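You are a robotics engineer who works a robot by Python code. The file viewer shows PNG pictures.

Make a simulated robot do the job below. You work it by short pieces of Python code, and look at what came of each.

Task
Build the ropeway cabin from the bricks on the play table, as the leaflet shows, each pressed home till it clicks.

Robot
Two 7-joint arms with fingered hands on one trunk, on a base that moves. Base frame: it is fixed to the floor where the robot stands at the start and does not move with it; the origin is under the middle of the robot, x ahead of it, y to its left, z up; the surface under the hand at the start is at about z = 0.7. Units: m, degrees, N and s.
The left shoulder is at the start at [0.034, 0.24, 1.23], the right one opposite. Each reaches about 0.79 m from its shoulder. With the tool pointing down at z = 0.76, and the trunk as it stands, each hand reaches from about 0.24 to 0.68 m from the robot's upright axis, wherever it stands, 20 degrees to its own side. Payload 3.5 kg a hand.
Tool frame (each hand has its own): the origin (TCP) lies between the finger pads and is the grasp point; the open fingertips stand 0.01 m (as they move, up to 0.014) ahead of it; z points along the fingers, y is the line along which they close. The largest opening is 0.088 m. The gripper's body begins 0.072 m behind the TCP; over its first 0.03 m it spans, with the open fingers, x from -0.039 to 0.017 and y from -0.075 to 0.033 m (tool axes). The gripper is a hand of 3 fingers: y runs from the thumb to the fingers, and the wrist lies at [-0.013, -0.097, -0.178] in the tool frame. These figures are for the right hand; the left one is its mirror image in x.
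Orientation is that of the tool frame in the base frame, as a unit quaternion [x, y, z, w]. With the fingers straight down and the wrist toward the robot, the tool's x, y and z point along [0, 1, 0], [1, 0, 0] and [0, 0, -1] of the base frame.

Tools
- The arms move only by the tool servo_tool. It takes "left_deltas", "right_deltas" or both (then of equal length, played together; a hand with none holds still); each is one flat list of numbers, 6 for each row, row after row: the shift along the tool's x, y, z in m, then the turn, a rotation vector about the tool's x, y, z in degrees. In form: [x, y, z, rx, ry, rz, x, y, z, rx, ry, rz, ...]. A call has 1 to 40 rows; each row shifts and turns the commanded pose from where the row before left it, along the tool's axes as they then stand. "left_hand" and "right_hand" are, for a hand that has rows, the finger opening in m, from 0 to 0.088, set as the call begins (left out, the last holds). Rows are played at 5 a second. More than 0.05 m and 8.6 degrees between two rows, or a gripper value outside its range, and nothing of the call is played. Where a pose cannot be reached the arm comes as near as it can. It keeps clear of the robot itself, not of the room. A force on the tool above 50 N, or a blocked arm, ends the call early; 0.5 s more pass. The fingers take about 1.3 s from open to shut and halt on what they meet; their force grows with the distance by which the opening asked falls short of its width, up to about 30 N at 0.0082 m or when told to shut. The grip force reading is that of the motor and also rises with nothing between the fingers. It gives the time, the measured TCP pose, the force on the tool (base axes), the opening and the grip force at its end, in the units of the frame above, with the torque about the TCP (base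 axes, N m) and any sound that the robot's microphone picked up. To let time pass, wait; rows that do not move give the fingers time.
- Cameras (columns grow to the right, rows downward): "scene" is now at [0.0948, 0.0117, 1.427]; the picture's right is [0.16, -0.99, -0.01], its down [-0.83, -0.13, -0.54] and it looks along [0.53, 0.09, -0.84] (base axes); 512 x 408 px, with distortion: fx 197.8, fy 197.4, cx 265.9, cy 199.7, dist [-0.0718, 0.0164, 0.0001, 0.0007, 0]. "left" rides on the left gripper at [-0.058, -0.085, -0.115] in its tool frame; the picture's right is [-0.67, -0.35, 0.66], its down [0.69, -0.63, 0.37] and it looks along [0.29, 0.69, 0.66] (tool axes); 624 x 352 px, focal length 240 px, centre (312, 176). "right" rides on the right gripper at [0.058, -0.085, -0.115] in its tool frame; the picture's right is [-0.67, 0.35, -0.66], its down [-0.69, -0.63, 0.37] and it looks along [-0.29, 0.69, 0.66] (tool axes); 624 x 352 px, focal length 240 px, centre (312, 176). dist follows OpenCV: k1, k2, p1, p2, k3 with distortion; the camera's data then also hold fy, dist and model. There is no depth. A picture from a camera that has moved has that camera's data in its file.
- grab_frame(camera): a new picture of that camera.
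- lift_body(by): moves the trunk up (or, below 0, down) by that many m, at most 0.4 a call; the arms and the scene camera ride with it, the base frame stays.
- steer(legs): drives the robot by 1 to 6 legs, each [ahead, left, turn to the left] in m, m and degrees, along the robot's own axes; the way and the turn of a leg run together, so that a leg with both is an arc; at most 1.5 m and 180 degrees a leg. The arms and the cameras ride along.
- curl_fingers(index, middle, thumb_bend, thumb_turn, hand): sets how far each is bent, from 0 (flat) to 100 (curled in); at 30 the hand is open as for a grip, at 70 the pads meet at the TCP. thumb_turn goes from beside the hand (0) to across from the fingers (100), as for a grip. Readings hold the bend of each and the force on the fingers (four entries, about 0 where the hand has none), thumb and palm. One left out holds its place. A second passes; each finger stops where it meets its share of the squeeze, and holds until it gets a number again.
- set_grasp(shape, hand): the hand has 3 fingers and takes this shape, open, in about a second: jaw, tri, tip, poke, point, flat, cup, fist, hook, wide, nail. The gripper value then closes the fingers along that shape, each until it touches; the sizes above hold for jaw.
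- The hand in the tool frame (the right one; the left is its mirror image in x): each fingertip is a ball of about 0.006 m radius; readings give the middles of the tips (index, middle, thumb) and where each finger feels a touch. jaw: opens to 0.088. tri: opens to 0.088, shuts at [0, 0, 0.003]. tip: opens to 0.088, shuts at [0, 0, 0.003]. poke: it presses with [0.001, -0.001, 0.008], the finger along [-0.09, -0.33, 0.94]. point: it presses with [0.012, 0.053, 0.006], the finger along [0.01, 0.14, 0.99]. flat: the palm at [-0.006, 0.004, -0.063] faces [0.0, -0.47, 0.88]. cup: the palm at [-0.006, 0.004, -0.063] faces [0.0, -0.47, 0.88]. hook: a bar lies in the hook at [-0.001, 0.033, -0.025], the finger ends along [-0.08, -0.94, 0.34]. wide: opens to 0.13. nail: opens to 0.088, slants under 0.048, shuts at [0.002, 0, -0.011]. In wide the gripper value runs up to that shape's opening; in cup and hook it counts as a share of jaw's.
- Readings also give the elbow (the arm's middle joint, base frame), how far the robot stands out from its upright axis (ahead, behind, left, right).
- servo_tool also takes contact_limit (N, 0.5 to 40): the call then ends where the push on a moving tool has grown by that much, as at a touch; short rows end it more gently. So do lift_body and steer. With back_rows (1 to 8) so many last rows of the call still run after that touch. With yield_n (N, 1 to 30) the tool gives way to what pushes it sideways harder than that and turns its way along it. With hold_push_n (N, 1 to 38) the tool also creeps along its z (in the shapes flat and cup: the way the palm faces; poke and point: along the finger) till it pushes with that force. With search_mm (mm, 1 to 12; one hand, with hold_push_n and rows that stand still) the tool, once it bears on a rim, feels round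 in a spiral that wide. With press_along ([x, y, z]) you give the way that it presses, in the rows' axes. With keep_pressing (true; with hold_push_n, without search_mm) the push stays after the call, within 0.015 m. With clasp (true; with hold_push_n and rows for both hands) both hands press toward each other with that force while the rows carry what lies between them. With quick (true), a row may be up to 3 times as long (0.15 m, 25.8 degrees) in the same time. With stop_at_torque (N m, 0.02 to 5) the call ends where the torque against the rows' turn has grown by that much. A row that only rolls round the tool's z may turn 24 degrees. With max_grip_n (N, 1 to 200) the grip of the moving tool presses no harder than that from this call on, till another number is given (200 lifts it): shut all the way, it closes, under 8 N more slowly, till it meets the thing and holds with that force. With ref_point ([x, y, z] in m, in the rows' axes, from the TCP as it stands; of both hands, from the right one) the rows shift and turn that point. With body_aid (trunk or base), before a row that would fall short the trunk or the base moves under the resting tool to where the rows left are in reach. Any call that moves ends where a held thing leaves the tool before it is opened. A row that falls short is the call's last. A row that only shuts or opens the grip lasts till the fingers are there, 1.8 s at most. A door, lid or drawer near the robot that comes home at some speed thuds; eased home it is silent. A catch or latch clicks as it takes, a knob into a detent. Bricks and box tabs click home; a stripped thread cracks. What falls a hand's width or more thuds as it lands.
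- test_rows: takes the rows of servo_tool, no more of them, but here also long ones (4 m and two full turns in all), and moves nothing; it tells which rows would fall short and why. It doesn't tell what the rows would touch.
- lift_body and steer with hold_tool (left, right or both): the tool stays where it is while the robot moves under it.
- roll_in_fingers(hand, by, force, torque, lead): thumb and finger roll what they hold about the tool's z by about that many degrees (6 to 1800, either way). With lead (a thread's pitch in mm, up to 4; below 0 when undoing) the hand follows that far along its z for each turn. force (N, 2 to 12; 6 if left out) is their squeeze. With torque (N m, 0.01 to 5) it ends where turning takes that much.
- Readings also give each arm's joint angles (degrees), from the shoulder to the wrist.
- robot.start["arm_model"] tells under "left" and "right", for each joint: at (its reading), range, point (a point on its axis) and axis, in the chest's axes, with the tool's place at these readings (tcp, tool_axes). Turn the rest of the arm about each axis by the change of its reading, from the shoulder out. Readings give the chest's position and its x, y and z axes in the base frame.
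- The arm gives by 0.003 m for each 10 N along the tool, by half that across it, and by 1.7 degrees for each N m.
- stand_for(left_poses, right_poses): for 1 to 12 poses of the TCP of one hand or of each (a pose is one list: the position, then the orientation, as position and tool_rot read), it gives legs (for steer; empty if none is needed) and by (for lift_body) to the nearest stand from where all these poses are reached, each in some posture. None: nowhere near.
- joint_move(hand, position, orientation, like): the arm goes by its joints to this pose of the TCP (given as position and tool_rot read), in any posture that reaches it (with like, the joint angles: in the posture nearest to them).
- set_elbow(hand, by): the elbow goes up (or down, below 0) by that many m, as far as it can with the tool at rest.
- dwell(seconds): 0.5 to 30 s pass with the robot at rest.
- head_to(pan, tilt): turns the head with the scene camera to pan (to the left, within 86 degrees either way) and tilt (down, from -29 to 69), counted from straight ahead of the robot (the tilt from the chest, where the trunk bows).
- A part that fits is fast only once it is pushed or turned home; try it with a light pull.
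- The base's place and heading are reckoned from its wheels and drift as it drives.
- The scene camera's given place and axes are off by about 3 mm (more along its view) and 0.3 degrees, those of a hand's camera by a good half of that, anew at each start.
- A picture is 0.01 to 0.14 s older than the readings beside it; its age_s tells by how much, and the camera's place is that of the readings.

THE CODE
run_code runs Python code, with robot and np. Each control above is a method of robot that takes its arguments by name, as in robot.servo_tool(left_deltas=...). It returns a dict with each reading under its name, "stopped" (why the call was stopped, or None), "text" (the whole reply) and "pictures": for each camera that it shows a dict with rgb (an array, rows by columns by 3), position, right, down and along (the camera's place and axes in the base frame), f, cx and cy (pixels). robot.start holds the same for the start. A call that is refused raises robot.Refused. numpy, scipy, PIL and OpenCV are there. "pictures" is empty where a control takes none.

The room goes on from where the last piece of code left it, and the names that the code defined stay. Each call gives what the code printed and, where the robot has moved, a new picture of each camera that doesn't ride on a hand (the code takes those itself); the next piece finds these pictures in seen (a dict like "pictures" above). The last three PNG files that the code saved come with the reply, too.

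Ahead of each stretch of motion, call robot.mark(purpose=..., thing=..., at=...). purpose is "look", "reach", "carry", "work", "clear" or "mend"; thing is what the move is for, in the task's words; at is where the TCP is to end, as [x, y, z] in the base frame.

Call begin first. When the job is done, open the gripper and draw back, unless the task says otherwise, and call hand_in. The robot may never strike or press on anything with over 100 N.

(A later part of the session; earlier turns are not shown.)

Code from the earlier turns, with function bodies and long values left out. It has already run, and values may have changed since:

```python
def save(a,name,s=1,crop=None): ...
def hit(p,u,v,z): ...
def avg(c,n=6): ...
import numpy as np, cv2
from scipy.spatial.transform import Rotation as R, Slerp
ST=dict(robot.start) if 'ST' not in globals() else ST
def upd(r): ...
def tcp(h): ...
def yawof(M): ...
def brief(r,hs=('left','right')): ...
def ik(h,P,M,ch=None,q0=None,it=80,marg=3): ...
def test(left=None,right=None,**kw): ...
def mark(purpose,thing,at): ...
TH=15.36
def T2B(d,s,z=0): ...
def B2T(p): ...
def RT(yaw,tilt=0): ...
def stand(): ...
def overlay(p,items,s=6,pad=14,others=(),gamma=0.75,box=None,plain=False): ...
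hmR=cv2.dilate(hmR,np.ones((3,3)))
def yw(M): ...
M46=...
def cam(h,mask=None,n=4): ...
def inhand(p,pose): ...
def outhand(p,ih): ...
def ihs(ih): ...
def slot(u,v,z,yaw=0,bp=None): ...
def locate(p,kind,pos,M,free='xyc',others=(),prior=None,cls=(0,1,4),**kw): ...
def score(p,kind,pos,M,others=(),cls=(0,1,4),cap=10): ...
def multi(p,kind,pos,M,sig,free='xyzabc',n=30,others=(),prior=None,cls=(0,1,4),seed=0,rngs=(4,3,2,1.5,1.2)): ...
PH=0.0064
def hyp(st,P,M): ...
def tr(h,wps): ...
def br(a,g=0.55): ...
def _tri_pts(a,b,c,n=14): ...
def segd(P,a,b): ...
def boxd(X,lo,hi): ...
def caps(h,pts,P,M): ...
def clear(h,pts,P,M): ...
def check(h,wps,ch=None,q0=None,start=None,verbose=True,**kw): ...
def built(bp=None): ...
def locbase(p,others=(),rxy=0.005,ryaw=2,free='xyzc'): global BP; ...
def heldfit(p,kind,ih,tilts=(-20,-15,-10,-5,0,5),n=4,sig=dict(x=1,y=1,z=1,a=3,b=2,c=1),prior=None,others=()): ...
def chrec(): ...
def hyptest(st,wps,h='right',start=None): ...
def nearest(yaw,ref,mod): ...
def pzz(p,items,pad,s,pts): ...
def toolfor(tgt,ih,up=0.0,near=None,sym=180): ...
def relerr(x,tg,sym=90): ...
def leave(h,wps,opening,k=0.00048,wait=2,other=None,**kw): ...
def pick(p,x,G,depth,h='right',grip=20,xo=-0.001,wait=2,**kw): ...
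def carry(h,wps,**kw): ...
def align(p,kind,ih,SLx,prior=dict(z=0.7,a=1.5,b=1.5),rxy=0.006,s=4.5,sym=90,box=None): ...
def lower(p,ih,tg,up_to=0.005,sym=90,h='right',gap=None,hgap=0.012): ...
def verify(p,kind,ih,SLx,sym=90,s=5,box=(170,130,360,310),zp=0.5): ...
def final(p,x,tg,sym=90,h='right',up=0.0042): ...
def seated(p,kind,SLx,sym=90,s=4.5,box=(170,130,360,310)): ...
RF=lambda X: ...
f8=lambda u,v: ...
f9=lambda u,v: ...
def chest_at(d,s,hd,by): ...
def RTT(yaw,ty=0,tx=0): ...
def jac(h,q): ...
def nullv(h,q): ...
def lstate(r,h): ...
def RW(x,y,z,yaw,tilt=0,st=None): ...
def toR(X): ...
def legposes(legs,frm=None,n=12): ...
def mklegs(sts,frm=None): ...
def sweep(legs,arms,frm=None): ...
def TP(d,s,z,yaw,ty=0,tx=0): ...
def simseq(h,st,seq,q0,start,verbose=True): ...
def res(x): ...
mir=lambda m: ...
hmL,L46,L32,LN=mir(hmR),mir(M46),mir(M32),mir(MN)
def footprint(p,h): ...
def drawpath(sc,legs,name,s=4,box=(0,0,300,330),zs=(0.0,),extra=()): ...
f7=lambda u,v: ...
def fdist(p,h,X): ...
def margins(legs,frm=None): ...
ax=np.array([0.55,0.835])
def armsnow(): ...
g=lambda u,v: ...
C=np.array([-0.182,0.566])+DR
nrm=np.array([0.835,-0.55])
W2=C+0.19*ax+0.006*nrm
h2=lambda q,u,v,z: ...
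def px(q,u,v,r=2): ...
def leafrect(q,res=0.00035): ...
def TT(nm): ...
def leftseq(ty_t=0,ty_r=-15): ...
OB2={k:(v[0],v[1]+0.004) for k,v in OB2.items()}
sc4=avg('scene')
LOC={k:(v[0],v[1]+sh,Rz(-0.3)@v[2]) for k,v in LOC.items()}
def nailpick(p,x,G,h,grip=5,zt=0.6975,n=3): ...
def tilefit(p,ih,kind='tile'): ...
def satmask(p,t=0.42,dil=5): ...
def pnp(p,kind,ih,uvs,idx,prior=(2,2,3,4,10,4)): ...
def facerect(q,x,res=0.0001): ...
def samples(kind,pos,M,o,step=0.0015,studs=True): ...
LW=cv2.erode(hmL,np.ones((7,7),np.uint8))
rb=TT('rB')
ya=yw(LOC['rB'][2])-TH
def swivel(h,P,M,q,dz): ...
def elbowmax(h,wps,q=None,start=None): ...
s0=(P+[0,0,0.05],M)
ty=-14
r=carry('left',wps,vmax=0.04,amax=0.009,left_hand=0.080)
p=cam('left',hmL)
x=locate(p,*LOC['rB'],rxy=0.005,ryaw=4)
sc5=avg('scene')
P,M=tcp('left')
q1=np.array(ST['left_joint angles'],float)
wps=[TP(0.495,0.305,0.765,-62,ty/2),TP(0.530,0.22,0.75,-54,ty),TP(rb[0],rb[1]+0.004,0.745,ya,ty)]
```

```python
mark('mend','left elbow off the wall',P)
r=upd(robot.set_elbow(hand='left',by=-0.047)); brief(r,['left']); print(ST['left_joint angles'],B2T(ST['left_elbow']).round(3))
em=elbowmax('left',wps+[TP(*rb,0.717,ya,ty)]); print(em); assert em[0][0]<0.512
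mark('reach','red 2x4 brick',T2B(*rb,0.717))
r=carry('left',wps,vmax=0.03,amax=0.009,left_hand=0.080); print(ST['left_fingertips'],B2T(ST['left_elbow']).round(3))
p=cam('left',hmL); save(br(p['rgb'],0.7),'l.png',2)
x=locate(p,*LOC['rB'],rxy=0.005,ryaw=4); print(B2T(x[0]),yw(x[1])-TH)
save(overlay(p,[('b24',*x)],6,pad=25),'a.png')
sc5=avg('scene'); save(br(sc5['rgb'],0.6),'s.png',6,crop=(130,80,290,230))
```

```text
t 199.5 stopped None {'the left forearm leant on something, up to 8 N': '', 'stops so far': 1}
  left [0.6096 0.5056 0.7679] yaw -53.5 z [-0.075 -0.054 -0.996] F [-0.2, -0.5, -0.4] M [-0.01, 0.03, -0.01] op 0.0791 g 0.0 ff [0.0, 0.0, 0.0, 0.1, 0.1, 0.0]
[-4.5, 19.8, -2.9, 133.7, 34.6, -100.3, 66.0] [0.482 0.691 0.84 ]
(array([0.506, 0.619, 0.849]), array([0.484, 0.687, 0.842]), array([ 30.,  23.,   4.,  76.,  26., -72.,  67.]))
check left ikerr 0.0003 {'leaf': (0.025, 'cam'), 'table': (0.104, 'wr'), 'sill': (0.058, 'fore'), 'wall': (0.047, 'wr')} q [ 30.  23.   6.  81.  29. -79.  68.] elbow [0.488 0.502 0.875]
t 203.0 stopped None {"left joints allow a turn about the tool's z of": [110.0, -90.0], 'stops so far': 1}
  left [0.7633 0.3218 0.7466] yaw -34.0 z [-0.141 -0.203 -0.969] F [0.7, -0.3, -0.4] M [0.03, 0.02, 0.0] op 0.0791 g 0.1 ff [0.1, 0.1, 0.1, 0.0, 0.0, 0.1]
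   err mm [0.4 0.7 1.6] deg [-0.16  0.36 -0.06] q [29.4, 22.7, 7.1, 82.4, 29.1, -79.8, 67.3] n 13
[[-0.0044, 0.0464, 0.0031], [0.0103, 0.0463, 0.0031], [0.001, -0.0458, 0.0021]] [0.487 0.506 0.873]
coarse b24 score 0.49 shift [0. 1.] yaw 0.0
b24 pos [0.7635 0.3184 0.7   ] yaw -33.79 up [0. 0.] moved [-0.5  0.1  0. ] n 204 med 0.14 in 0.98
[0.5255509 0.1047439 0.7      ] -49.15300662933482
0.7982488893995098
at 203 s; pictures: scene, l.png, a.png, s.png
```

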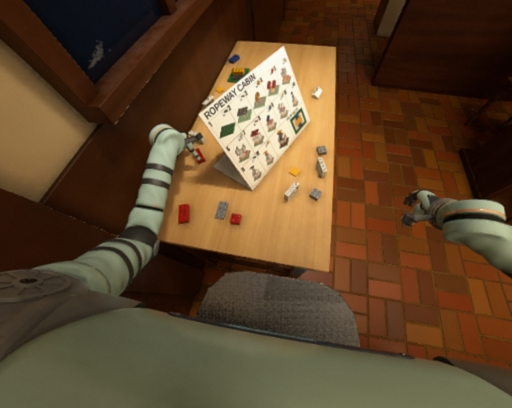

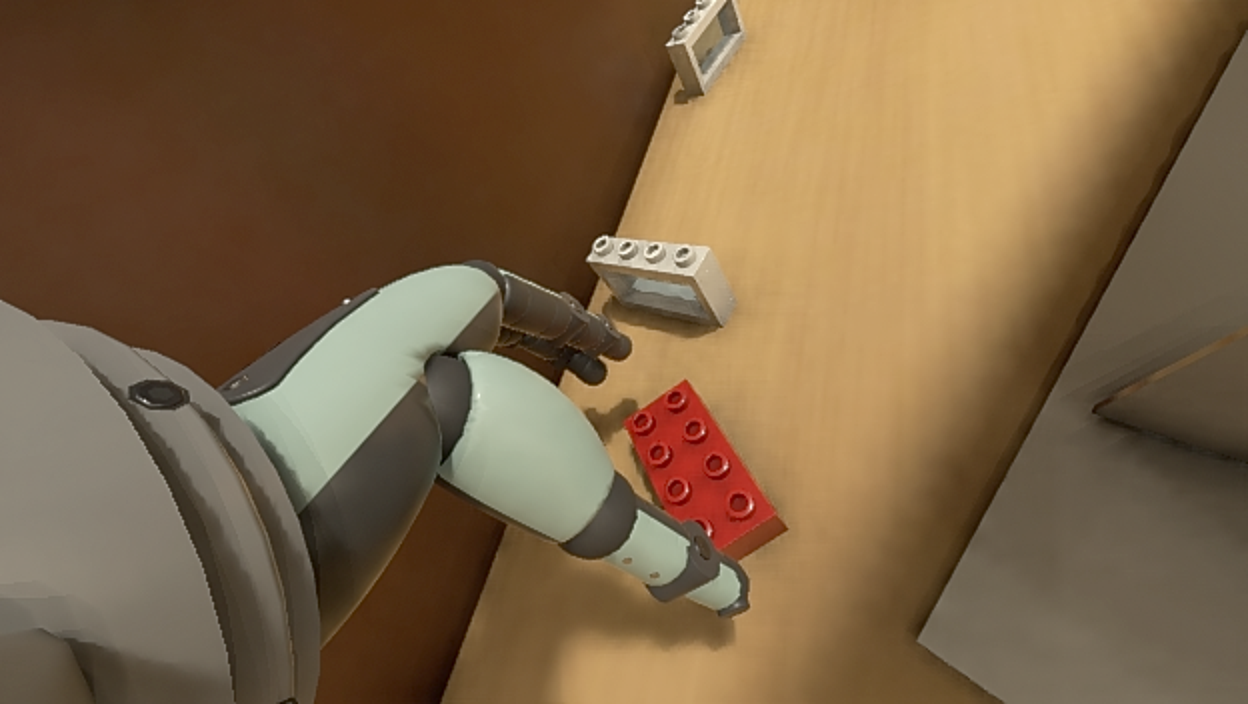

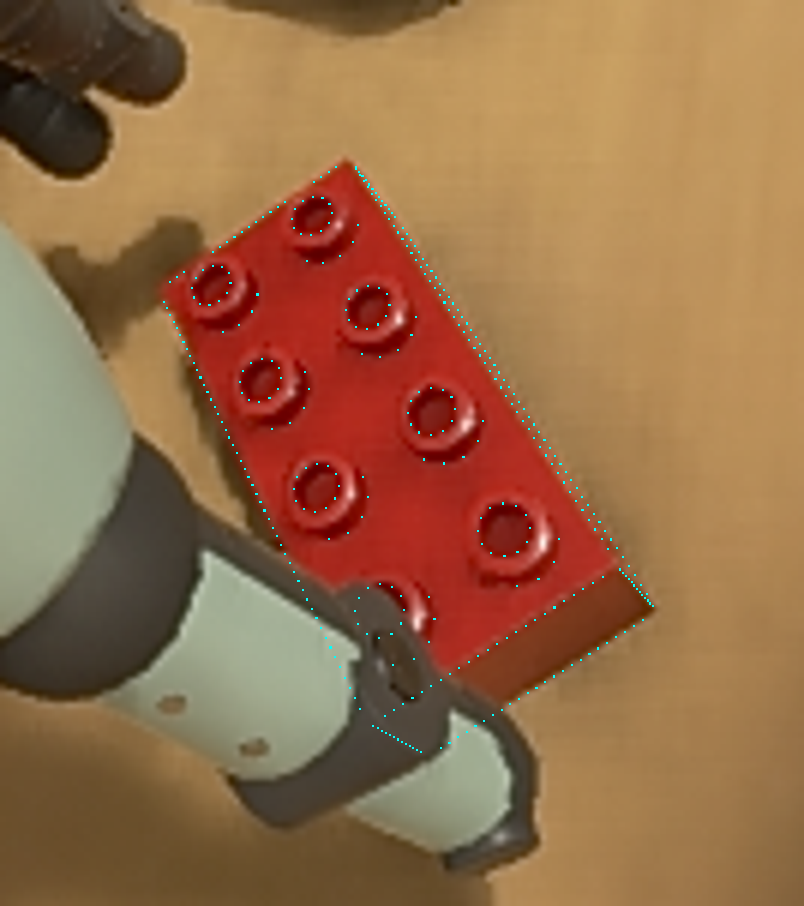

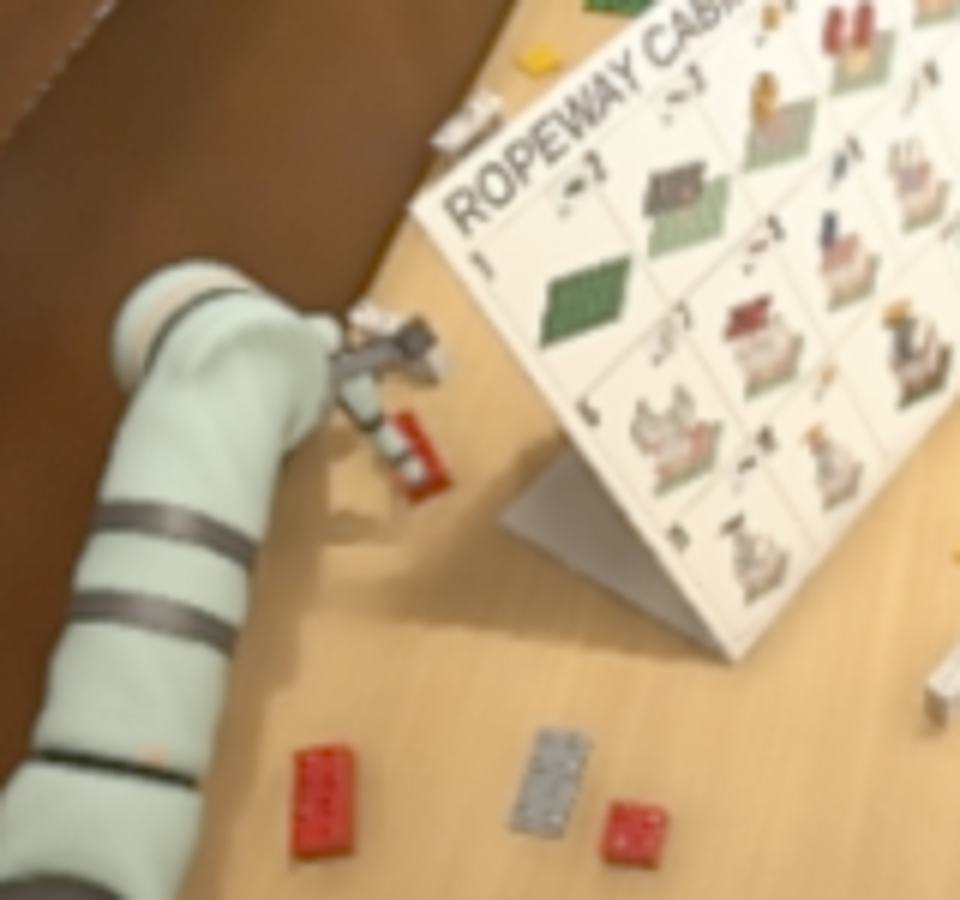

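```python
pRB=p
y=locate(p,*LOC['L2'],rxy=0.005,ryaw=4); LOC['L2']=('win',*y); print(B2T(y[0]).round(4),round(yw(y[1])-TH,1))
Gr=RTT(yw(x[1])-TH,-12)
mark('reach','red 2x4 brick',x[0]+[0,0,0.016])
r=pick(p,x,Gr,0.0160,h='left',grip=16,xo=-0.0015); print(ST['left_fingertips'],ST.get('left_touch'))
p=cam('left',LW); y=multi(p,'b24',*x,dict(x=1,y=1.5,z=1.5,a=1.5,b=1.5),n=12,prior=dict(z=2,a=3,b=3),rngs=(3,2,1.5,1.2)); ihB=inhand(p,y); print(ihs(ihB))
save(overlay(p,[('b24',*y)],6,pad=25),'a.png')
```

```text
coarse win score 0.58 shift [-1.  1.] yaw 0.0
win pos [0.8197 0.2425 0.7   ] yaw -1.33 up [0. 0.] moved [0.4 0.4 0. ] n 337 med 0.13 in 1.00
[0.5597 0.0168 0.7   ] -16.7
t 204.8 stopped None {"left joints allow a turn about the tool's z of": [100.0, -80.0], 'stops so far': 1}
  left [0.7625 0.3166 0.7166] yaw -33.6 z [-0.113 -0.173 -0.978] F [0.1, 0.7, -0.8] M [0.02, 0.01, 0.03] op 0.0791 g 0.0 ff [0.0, 0.1, 0.0, 0.0, 0.0, 0.0]
   err mm [ 1.7  0.5 -0.9] deg [ 0.09 -0.24  0.26] q [30.6, 21.9, 4.5, 76.2, 23.9, -74.7, 67.4] n 4
t 206.3 stopped None {'left_mean force': [-0.1, -0.01, 0.1], 'left_touch': [[-0.005, 0.0316, 0.0041], [0.0086, 0.0317, 0.0031], [0.0001, -0.031, 0.0029]], 'right_mean force': [0.17, -0.03, -0.09], "left joints allow a turn about the tool's z of": [100.0, -80.0], 'stops so far': 1}
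  left [0.7625 0.3167 0.7166] yaw -33.6 z [-0.111 -0.172 -0.979] F [0.0, 0.0, 0.8] M [-0.01, -0.04, 0.0] op 0.0599 g 16.1 ff [9.6, 5.1, 0.0, 0.1, 14.7, 0.0]
[[-0.0048, 0.0353, 0.0034], [0.0093, 0.0358, 0.0031], [0.0003, -0.0351, 0.003]] [[-0.005, 0.0316, 0.0041], [0.0086, 0.0317, 0.0031], [0.0001, -0.031, 0.0029]]
b24 scores [0.717, 0.715, 0.715, 0.715, 0.715, 0.715]
b24 pos [0.7637 0.3177 0.6993] yaw -33.74 up [0.    0.001] moved [ 0.  -0.  -0.1] n 204 med 0.09 in 1.00
inhand [ 4.3  0.9 15.8] rot [ 0.1 11.7  0.2]
at 206 s; pictures: scene, a.png
```

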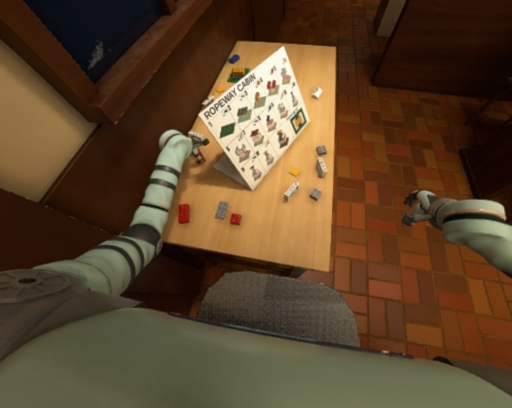

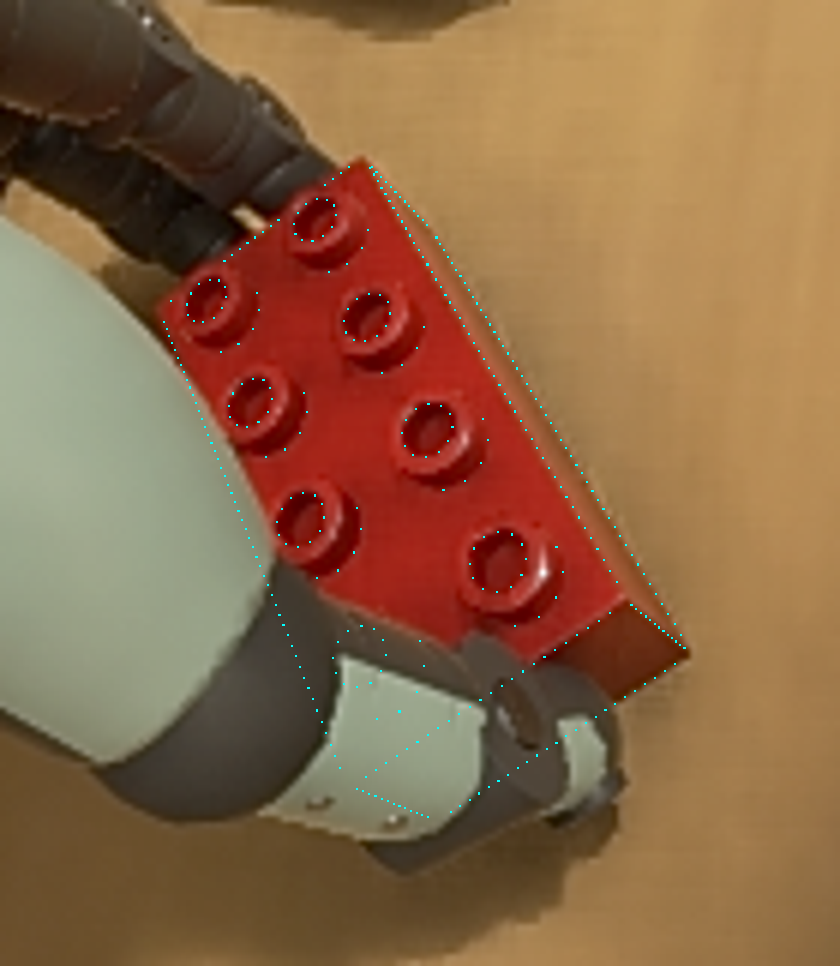

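```python
P,M=tcp('left')
TL_=RW(0.38,0.16,0.81,-10,0); TL_=(TL_[0],TL_[1]@R.from_rotvec([0,-6,0],degrees=True).as_matrix())
wps=[(P+[0,0,0.03],M),TP(0.528,0.21,0.755,-56,-12),TP(0.46,0.295,0.78,-70,-8),TL_]
print(elbowmax('left',wps))
mark('carry','red 2x4 brick',TL_[0])
r=carry('left',wps,vmax=0.035,amax=0.009); print(ST['left_fingertips'],B2T(ST['left_elbow']).round(3),toR(ST['left_elbow']).round(3),ST['stands out'])
p=cam('left',LW); y=multi(p,'b24',*outhand(p,ihB),dict(x=1,y=1.5,z=1.5,a=1.5,b=1.5),n=8,prior=dict(z=2,a=3,b=3),rngs=(3,2,1.5,1.2)); ihB=inhand(p,y); print(ihs(ihB))
A=(0.09,0.765,-35)
legs=mklegs([A]); print(np.round(legs,3).tolist()); margins(legs); sweep(legs,armsnow())
```

```text
(array([0.5  , 0.603, 0.849]), array([0.47 , 0.631, 0.836]), array([   6.,   19.,  -14.,  137.,   49., -110.,   56.]))
check left ikerr 0.0002 {'leaf': (0.024, 'cam'), 'table': (0.086, 'wr'), 'sill': (0.053, 'fore'), 'wall': (0.05, 'wr')} q [   6.   19.  -14.  137.   49. -110.   56.] elbow [0.47  0.631 0.836]
t 210.4 stopped None {'left_touch': [[-0.0046, 0.0321, 0.0038], [0.0095, 0.0316, 0.0034], [-0.0002, -0.0312, 0.0029]], "left joints allow a turn about the tool's z of": [300.0, -50.0], 'stops so far': 1}
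  left [0.4977 0.4728 0.8093] yaw -83.6 z [-0.107 -0.016 -0.994] F [-0.1, -0.2, 0.5] M [0.02, 0.01, 0.01] op 0.0598 g 15.9 ff [8.8, 5.4, 0.0, 0.0, 14.3, 0.0]
   err mm [-0.4  1.4 -0.7] deg [-0.25  0.19 -0.06] q [6.0, 19.6, -14.5, 137.7, 49.1, -109.4, 56.8] n 15
[[-0.0048, 0.0353, 0.0034], [0.0106, 0.0359, 0.0024], [0.0003, -0.0351, 0.003]] [0.473 0.633 0.835] [0.073 0.329 0.835] [0.456, 0.262, 0.398, 0.591]
b24 scores [0.634, 0.634, 0.634, 0.633, 0.633, 0.592]
b24 pos [0.5006 0.4718 0.7926] yaw -83.47 up [-0.103 -0.003] moved [-0.  0.  0.] n 206 med 0.07 in 1.00
inhand [ 4.1  0.6 15.5] rot [-0.3 12.3  0. ]
[[-0.086, -0.016, 53.86]]
seat (0.21, [0.09, 0.76, -35.0])
cleg (0.239, [0.09, 0.76, -35.0])
tleg (0.027, [0.13, 0.72, -72.7])
tleg2 (0.073, [0.13, 0.72, -72.7])
tleg3 (0.029, [0.12, 0.74, -61.93])
str1 (0.044, [0.14, 0.7, -87.06])
str2 (0.059, [0.14, 0.7, -87.06])
('left', 'leaf') (0.112, 'palm', (0.14, 0.71, -84.37))
('left', 'table') (0.172, 'wr', (0.14, 0.71, -84.37))
('left', 'sill') (0.19, 'wr', (0.14, 0.71, -79.88))
('left', 'wall') (0.091, 'up', (0.14, 0.71, -84.37))
('right', 'leaf') (0.109, 'palm', (0.09, 0.76, -35.0))
('right', 'table') (0.194, 'wr', (0.12, 0.74, -61.93))
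('right', 'sill') (0.312, 'palm', (0.09, 0.76, -35.0))
('right', 'wall') (0.354, 'palm', (0.09, 0.76, -35.0))
at 210 s; pictures: scene
```

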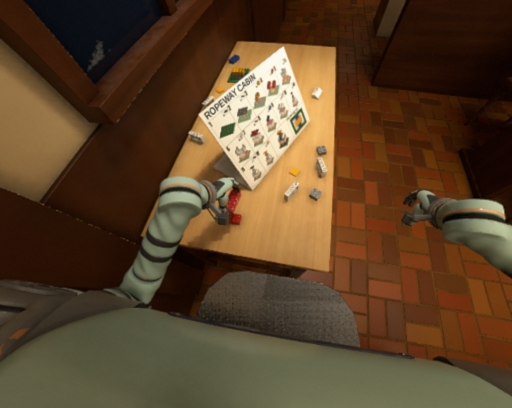

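```python
ra=TT('rA'); ya=yw(LOC['rA'][2])-TH
mark('reach','red 2x4 brick',T2B(*ra,0.716))
r=upd(robot.steer(legs=legs)); print(r['stopped'],r['time_s'],r.get('heard')); print(stand())
p=cam('right',M46)
x=locate(p,*LOC['rA'],rxy=0.012,ryaw=4); print(B2T(x[0]),yw(x[1])-TH,ra,ya); LOC['rA']=('b24',*x); ra=TT('rA'); ya=yw(x[1])-TH
wps=[TP(0.42,0.345,0.795,-63),TP(ra[0],ra[1],0.748,ya)]
check('right',wps+[TP(*ra,0.716,ya)]); print(elbowmax('right',wps)); test(right=wps+[TP(*ra,0.716,ya)])
save(br(p['rgb'],0.7),'r.png',2)
```

```text
None 213.5 None
[  0.09    0.766 -34.86 ]
coarse b24 score 0.44 shift [1. 5.] yaw 2.0
b24 pos [0.6683 0.5508 0.7   ] yaw -54.93 up [0. 0.] moved [1.1 0.5 0. ] n 178 med 0.20 in 0.98
[0.49528375 0.35413288 0.7       ] -70.29392773091502 [0.4917886  0.34940213] -71.18375750001499
check right ikerr 0.0002 {'leaf': (0.086, 'palm'), 'table': (0.081, 'wr'), 'sill': (0.164, 'wr'), 'wall': (0.072, 'cam')} q [  52.   19.  -51.   74.   41. -106.  123.] elbow [0.173 0.372 0.922]
(array([0.173, 0.368, 0.925]), array([0.117, 0.339, 0.915]), array([  52.,   19.,  -47.,   79.,   44., -114.,  124.]))
11 rows: every row is in reach
right fingertips at the last pose, as now bent (base frame): [[0.693, 0.527, 0.714], [0.681, 0.519, 0.714], [0.652, 0.578, 0.715]]
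at 214 s; pictures: scene, r.png
```

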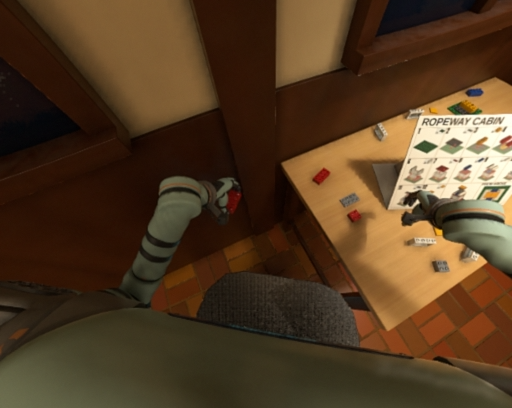

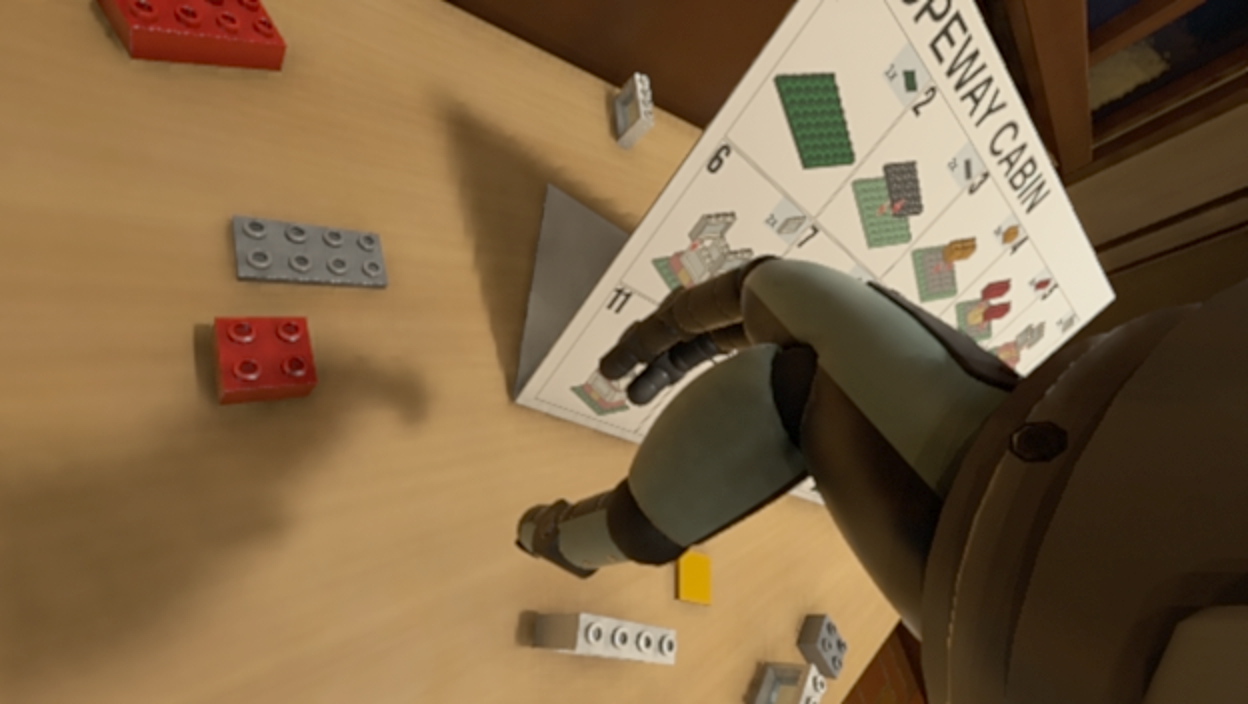

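```python
r=carry('right',wps,vmax=0.04,amax=0.012,right_hand=0.080); print(ST['right_fingertips'],B2T(ST['right_elbow']).round(3))
assert not r['stopped']
p=cam('right',hmR); x=locate(p,*LOC['rA'],rxy=0.005,ryaw=4); print(B2T(x[0]),yw(x[1])-TH)
assert score(p,'b24',*x)>0.45
Gr=RT(yw(x[1])-TH)
r=pick(p,x,Gr,0.0162,h='right',grip=16,xo=-0.0012); print(ST['right_fingertips'],ST.get('right_touch'))
RWm=cv2.erode(hmR,np.ones((1,1),np.uint8))
p=cam('right',hmR); y=multi(p,'b24',*x,dict(x=1,y=1.5,z=1.5,a=1.5,b=1.5),n=10,prior=dict(z=2,a=3,b=3),rngs=(3,2,1.5,1.2)); ihA=inhand(p,y); print(ihs(ihA))
save(overlay(p,[('b24',*y)],6,pad=25),'a.png')
```

```text
check right ikerr 0.0001 {'leaf': (0.086, 'palm'), 'table': (0.113, 'wr'), 'sill': (0.161, 'wr'), 'wall': (0.072, 'cam')} q [  52.   19.  -47.   79.   44. -114.  124.] elbow [0.173 0.368 0.925]
t 216.3 stopped None {'left_touch': [[-0.0053, 0.0321, 0.0033], [0.0096, 0.0321, 0.0032], [-0.0002, -0.0315, 0.0028]], "right joints allow a turn about the tool's z of": [60.0, -150.0], 'stops so far': 1}
  right [0.6696 0.549  0.7484] yaw -55.2 z [ 0.002 -0.008 -1.   ] F [-0.3, 0.2, 0.7] M [0.01, 0.02, -0.01] op 0.0799 g 0.1 ff [0.0, 0.0, 0.1, 0.1, 0.1, 0.0]
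   err mm [ 1.3 -1.8  0.4] deg [-0.44 -0.14 -0.26] q [52.0, 18.8, -46.2, 79.7, 43.4, -114.5, 123.8] n 11
[[0.0054, 0.0459, 0.0042], [-0.0086, 0.0466, 0.0031], [0.0002, -0.0476, 0.0016]] [0.171 0.369 0.923]
coarse b24 score 0.53 shift [ 0. -1.] yaw 0.0
b24 pos [0.6682 0.5501 0.7   ] yaw -54.83 up [0. 0.] moved [-0.1  0.3  0. ] n 240 med 0.15 in 0.99
[0.4950233  0.35350853 0.7       ] -70.19200396463455
t 218.1 stopped None {'left_touch': [[-0.0046, 0.032, 0.0036], [0.01, 0.0317, 0.0022], [-0.0008, -0.0308, 0.0038]], "right joints allow a turn about the tool's z of": [60.0, -80.0], 'stops so far': 1}
  right [0.6681 0.5511 0.7146] yaw -54.8 z [ 0.  0. -1.] F [-0.2, 0.1, 0.5] M [0.06, -0.01, 0.01] op 0.0799 g 0.0 ff [0.0, 0.0, 0.1, 0.1, 0.0, 0.0]
   err mm [-0.2  0.7 -0.7] deg [0.22 0.   0.08] q [51.6, 18.6, -50.3, 75.2, 40.3, -106.8, 123.2] n 4
t 219.6 stopped None {'left_mean force': [0.01, -0.05, -0.13], 'left_touch': [[-0.0047, 0.0314, 0.004], [0.0102, 0.032, 0.0036], [0.0, -0.0309, 0.0029]], 'right_mean force': [-0.23, 0.08, -0.18], 'right_touch': [[0.0043, 0.0324, 0.0033], [-0.0089, 0.0334, 0.003], [-0.0007, -0.0307, 0.0026]], "right joints allow a turn about the tool's z of": [60.0, -80.0], 'stops so far': 1}
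  right [0.6681 0.5511 0.7146] yaw -54.8 z [ 0.  0. -1.] F [0.6, -0.6, 1.2] M [-0.01, 0.03, 0.06] op 0.0581 g 15.8 ff [8.6, 5.5, 0.0, 0.0, 14.0, 0.1]
[[0.0056, 0.0359, 0.0028], [-0.0093, 0.0361, 0.0029], [-0.0001, -0.0348, 0.0021]] [[0.0043, 0.0324, 0.0033], [-0.0089, 0.0334, 0.003], [-0.0007, -0.0307, 0.0026]]
b24 scores [0.462, 0.462, 0.461, 0.461, 0.461, 0.461]
b24 pos [0.6678 0.5517 0.7009] yaw -55.49 up [-0.011  0.003] moved [ 0.1 -0.2 -0.2] n 203 med 0.07 in 1.00
inhand [-0.5  0.7 14.8] rot [-0.4  0.4  0.8]
at 220 s; pictures: scene, a.png
```

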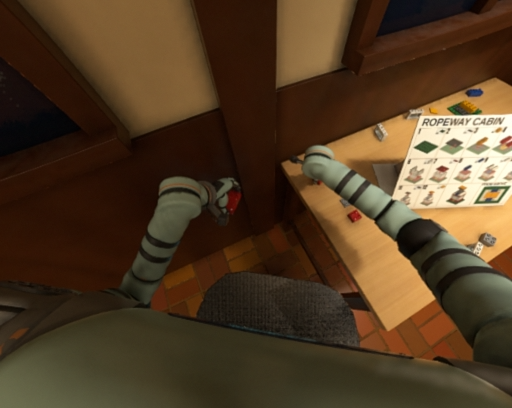

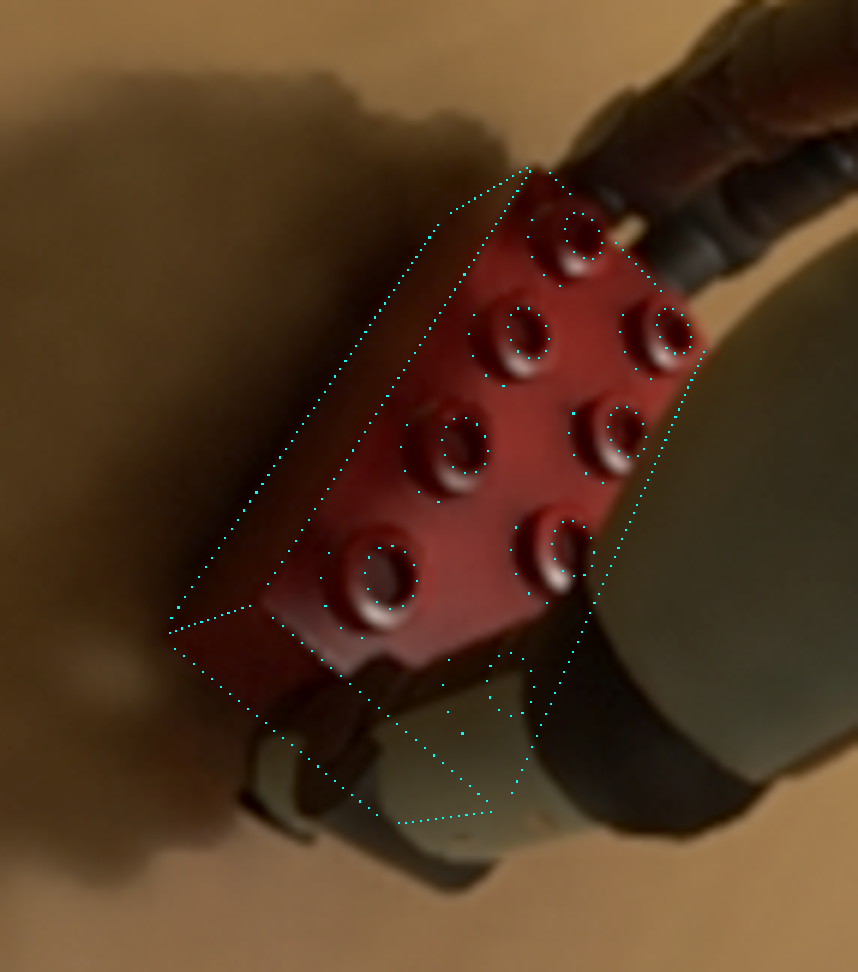

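```python
P,M=tcp('right')
TR_=RW(0.40,-0.31,0.83,-15,0)
wps=[(P+[0,0,0.04],M),TP(0.42,0.345,0.80,-63),TR_]
mark('carry','red 2x4 brick',TR_[0])
r=carry('right',wps,vmax=0.04,amax=0.012); print(toR(ST['right_elbow']).round(3),ST['stands out'])
for uv in [(930,208),(1280,250),(1148,378),(1190,495),(1165,312),(940,90),(700,100)]: print(uv,B2T(hit(sc4,*g(*uv),0)).round(2))
sc6=avg('scene')
print('FL',B2T(hit(sc6,*g(0,0),0.7)) if 0 else '')
save(br(sc6['rgb'],0.7),'s.png',2.5)
```

```text
check right ikerr 0.0002 {'leaf': (0.087, 'palm'), 'table': (0.089, 'wr'), 'sill': (0.16, 'wr'), 'wall': (0.072, 'cam')} q [ 13.  69. -22. 136.  56. -97. 101.] elbow [-0.109  0.278  1.005]
t 222.4 stopped None {'left_touch': [[-0.0047, 0.0312, 0.0042], [0.009, 0.0318, 0.003], [-0.0001, -0.0308, 0.0031]], 'right_touch': [[0.0045, 0.0325, 0.0037], [-0.0091, 0.0322, 0.0028], [0.0004, -0.0326, 0.0029]], "right joints allow a turn about the tool's z of": [30.0, -310.0], 'stops so far': 1}
  right [0.4421 0.4165 0.8335] yaw -34.6 z [-0.003 -0.004 -1.   ] F [-0.4, 0.7, 0.5] M [0.02, -0.02, -0.02] op 0.057 g 16.2 ff [9.3, 5.5, 0.0, 0.0, 14.6, 0.0]
   err mm [0.4 1.3 3.5] deg [-0.21  0.15 -0.06] q [13.6, 67.5, -21.3, 137.0, 57.9, -99.3, 100.9] n 11
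[ 0.114 -0.511  1.   ] [0.459, 0.265, 0.398, 0.586]
(930, 208) [-0.59 -1.69  0.  ]
(1280, 250) [-2.05 -1.67  0.  ]
(1148, 378) [-1.29 -0.83  0.  ]
(1190, 495) [-1.29 -0.37  0.  ]
(1165, 312) [-1.45 -1.2   0.  ]
(940, 90) [-0.75 -2.83  0.  ]
(700, 100) [ 0.54 -2.5  -0.  ]
0.7959814133986928
FL
at 222 s; pictures: scene, s.png
```

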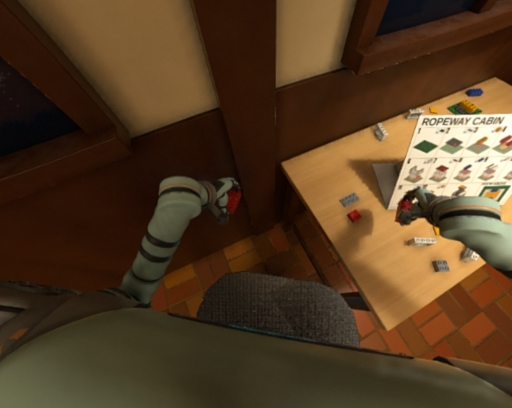

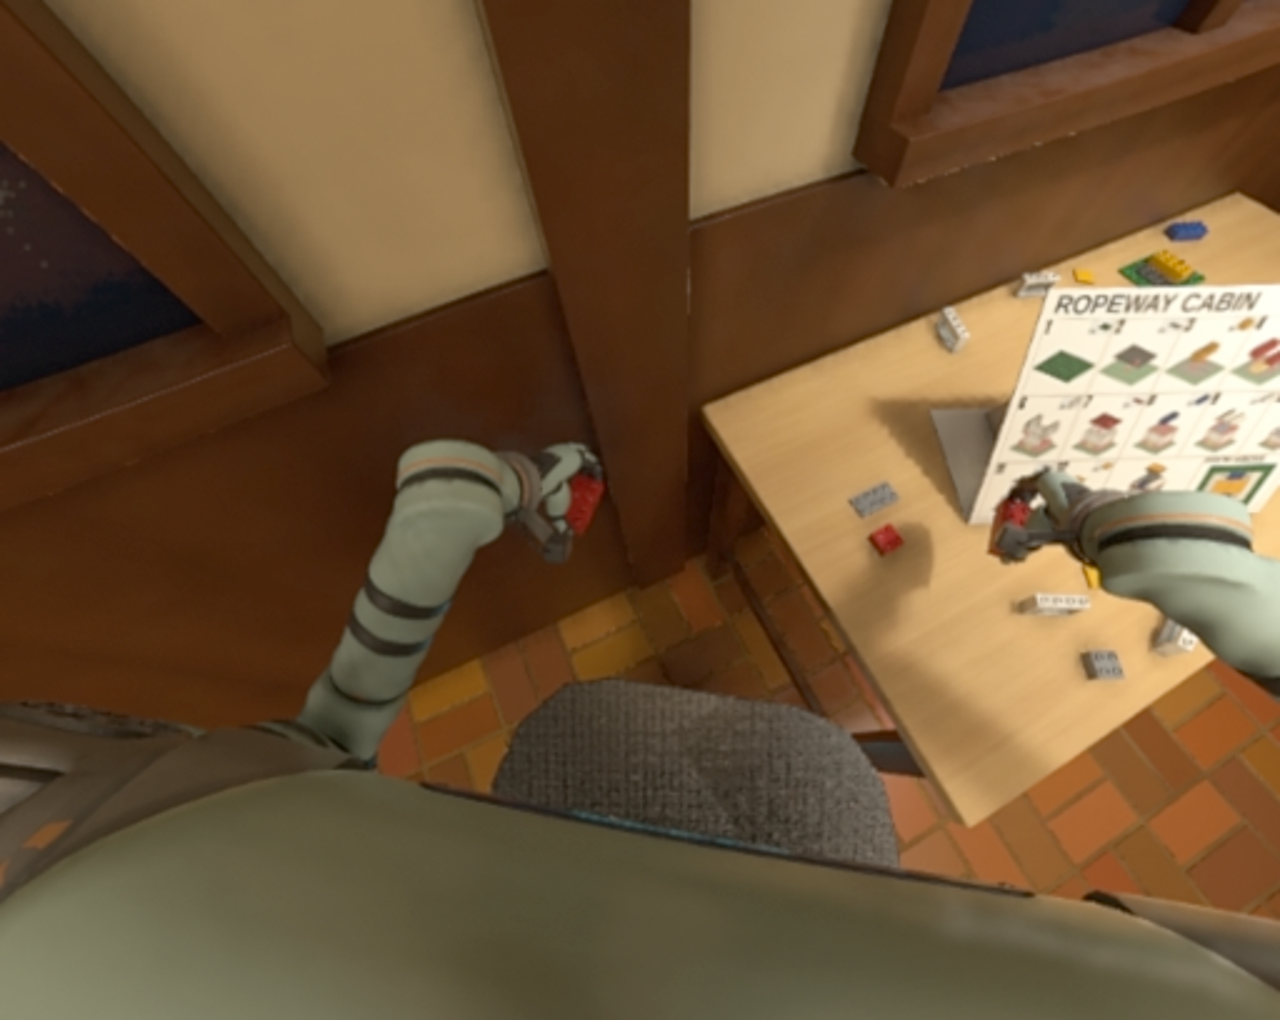

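```python
OB2['tlegR']=(0.043,-0.785); OB2['tlegR2']=(0.043,-0.83)
SL=(-0.20,-0.575,-20)
W1b=C-0.22*ax+0.006*nrm
sts=[(W2[0],W2[1],-33.4),(W1b[0],W1b[1],-33.4),(-0.345,-0.28,-33.4),SL]
legs=mklegs(sts); print(np.round(legs,3).tolist()); margins(legs); sweep(legs,armsnow())
tgB=slot(2,0,2*PH,90); Pg,Mg=toolfor(tgB,ihB,0.0,RT(0)); print(B2T(Pg),yawof(Mg)-TH)
v=toR(tcp('left')[0]); s0=RW(*v,-10,0,st=SL); print(B2T(s0[0]))
wps=[(Pg+[0,0,0.06]+T2B(-0.08,0)-T2B(0,0),Mg),(Pg+[0,0,0.02],Mg),(Pg,Mg)]
_=simseq('left',SL+(-0.10,),[('rB',wps)],np.array(ST['left_joint angles']),s0)
print(hyptest(SL,wps,'left'))
```

```text
[[-0.117, -0.123, 1.46], [0.0, -0.41, 0.0], [0.331, -0.582, 0.0], [0.263, -0.199, 13.4]]
seat (0.039, [-0.21, 0.52, -33.4])
cleg (0.081, [-0.26, 0.46, -33.4])
tleg (0.031, [-0.26, 0.45, -33.4])
tleg2 (0.056, [-0.28, 0.42, -33.4])
tleg3 (0.043, [0.0, 0.75, -34.08])
str1 (0.07, [0.08, 0.77, -34.81])
str2 (0.176, [0.08, 0.77, -34.81])
tlegR (0.07, [-0.2, -0.58, -20.0])
tlegR2 (0.086, [-0.2, -0.58, -20.0])
('left', 'leaf') (0.066, 'palm', (-0.33, -0.11, -33.4))
('left', 'table') (0.075, 'up', (-0.2, -0.58, -20.0))
('left', 'sill') (0.337, 'palm', (-0.2, -0.58, -20.0))
('left', 'wall') (0.106, 'palm', (0.08, 0.76, -34.74))
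('right', 'leaf') (0.118, 'palm', (0.08, 0.76, -34.74))
('right', 'table') (0.199, 'wr', (0.08, 0.76, -34.74))
('right', 'sill') (0.316, 'palm', (0.08, 0.76, -34.74))
('right', 'wall') (0.36, 'palm', (0.08, 0.76, -34.74))
[ 0.50897485 -0.43778437  0.7288457 ] 0.4587237837277982
[ 0.20911481 -0.55216929  0.8102    ]
rB     e 0.000 {'leaf': (0.063, 'fore'), 'sill': (0.129, 'fore'), 'wall': (0.073, 'palm')} [ 34.  27.   4.  70.  42. -69.  41.] el [ 0.14 -0.31  0.89] reach 0.51
every row is in reach
at 222 s; pictures: scene
```

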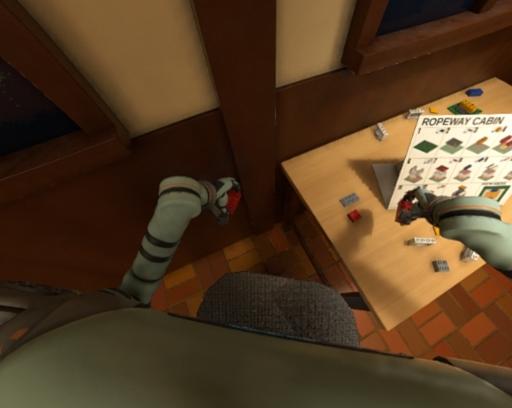

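```python
SL=(-0.205,-0.60,-20)
W2b=C+0.19*ax+0.002*nrm; W1b=C-0.22*ax+0.003*nrm
sts=[(W2b[0],W2b[1],-33.4),(W1b[0],W1b[1],-33.4),(-0.35,-0.28,-33.4),SL]
legs=mklegs(sts); margins(legs)
mark('carry','red 2x4 bricks',RW(0.38,0.16,0.81,0,st=SL)[0])
r=upd(robot.steer(legs=legs)); print(r['stopped'],r['time_s'],r.get('heard')); print(stand()); brief(r)
sc7=avg('scene'); save(br(sc7['rgb'],0.8),'s.png',2.5)
p=cam('right',hmR); save(br(p['rgb'],0.8),'r.png',2)
pl=cam('left',hmL); save(br(pl['rgb'],0.8),'l.png',2)
```

```text
seat (0.035, [-0.1, 0.7, -33.4])
cleg (0.077, [-0.24, 0.49, -33.4])
tleg (0.034, [-0.27, 0.45, -33.4])
tleg2 (0.059, [-0.28, 0.42, -33.4])
tleg3 (0.045, [-0.01, 0.75, -34.03])
str1 (0.07, [0.08, 0.77, -34.81])
str2 (0.177, [0.08, 0.77, -34.81])
tlegR (0.066, [-0.21, -0.6, -20.0])
tlegR2 (0.082, [-0.21, -0.6, -20.0])
None 231.6 None
[ -0.217  -0.611 -19.96 ]
t 231.6 stopped None {'left_touch': [[-0.0056, 0.0328, 0.0034], [0.0098, 0.0316, 0.0031], [0.0002, -0.031, 0.0035]], 'right_touch': [[0.0056, 0.032, 0.0025], [-0.0107, 0.032, 0.004], [-0.0007, -0.0327, 0.0026]], 'stops so far': 1}
  left [ 0.6282 -0.4377  0.8093] yaw -14.6 z [-0.025 -0.105 -0.994] F [0.3, 0.1, 0.1] M [0.01, 0.01, -0.05] op 0.0597 g 15.7 ff [8.8, 5.1, 0.0, 0.0, 13.9, 0.0]
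  right [ 0.613  -0.908   0.8323] yaw -20.0 z [-0.005 -0.003 -1.   ] F [0.4, -0.3, 0.2] M [-0.01, -0.02, -0.03] op 0.0561 g 16.3 ff [8.9, 6.6, 0.0, 0.0, 15.6, 0.0]
0.7949458103553921
at 232 s; pictures: scene, s.png, r.png, l.png
```

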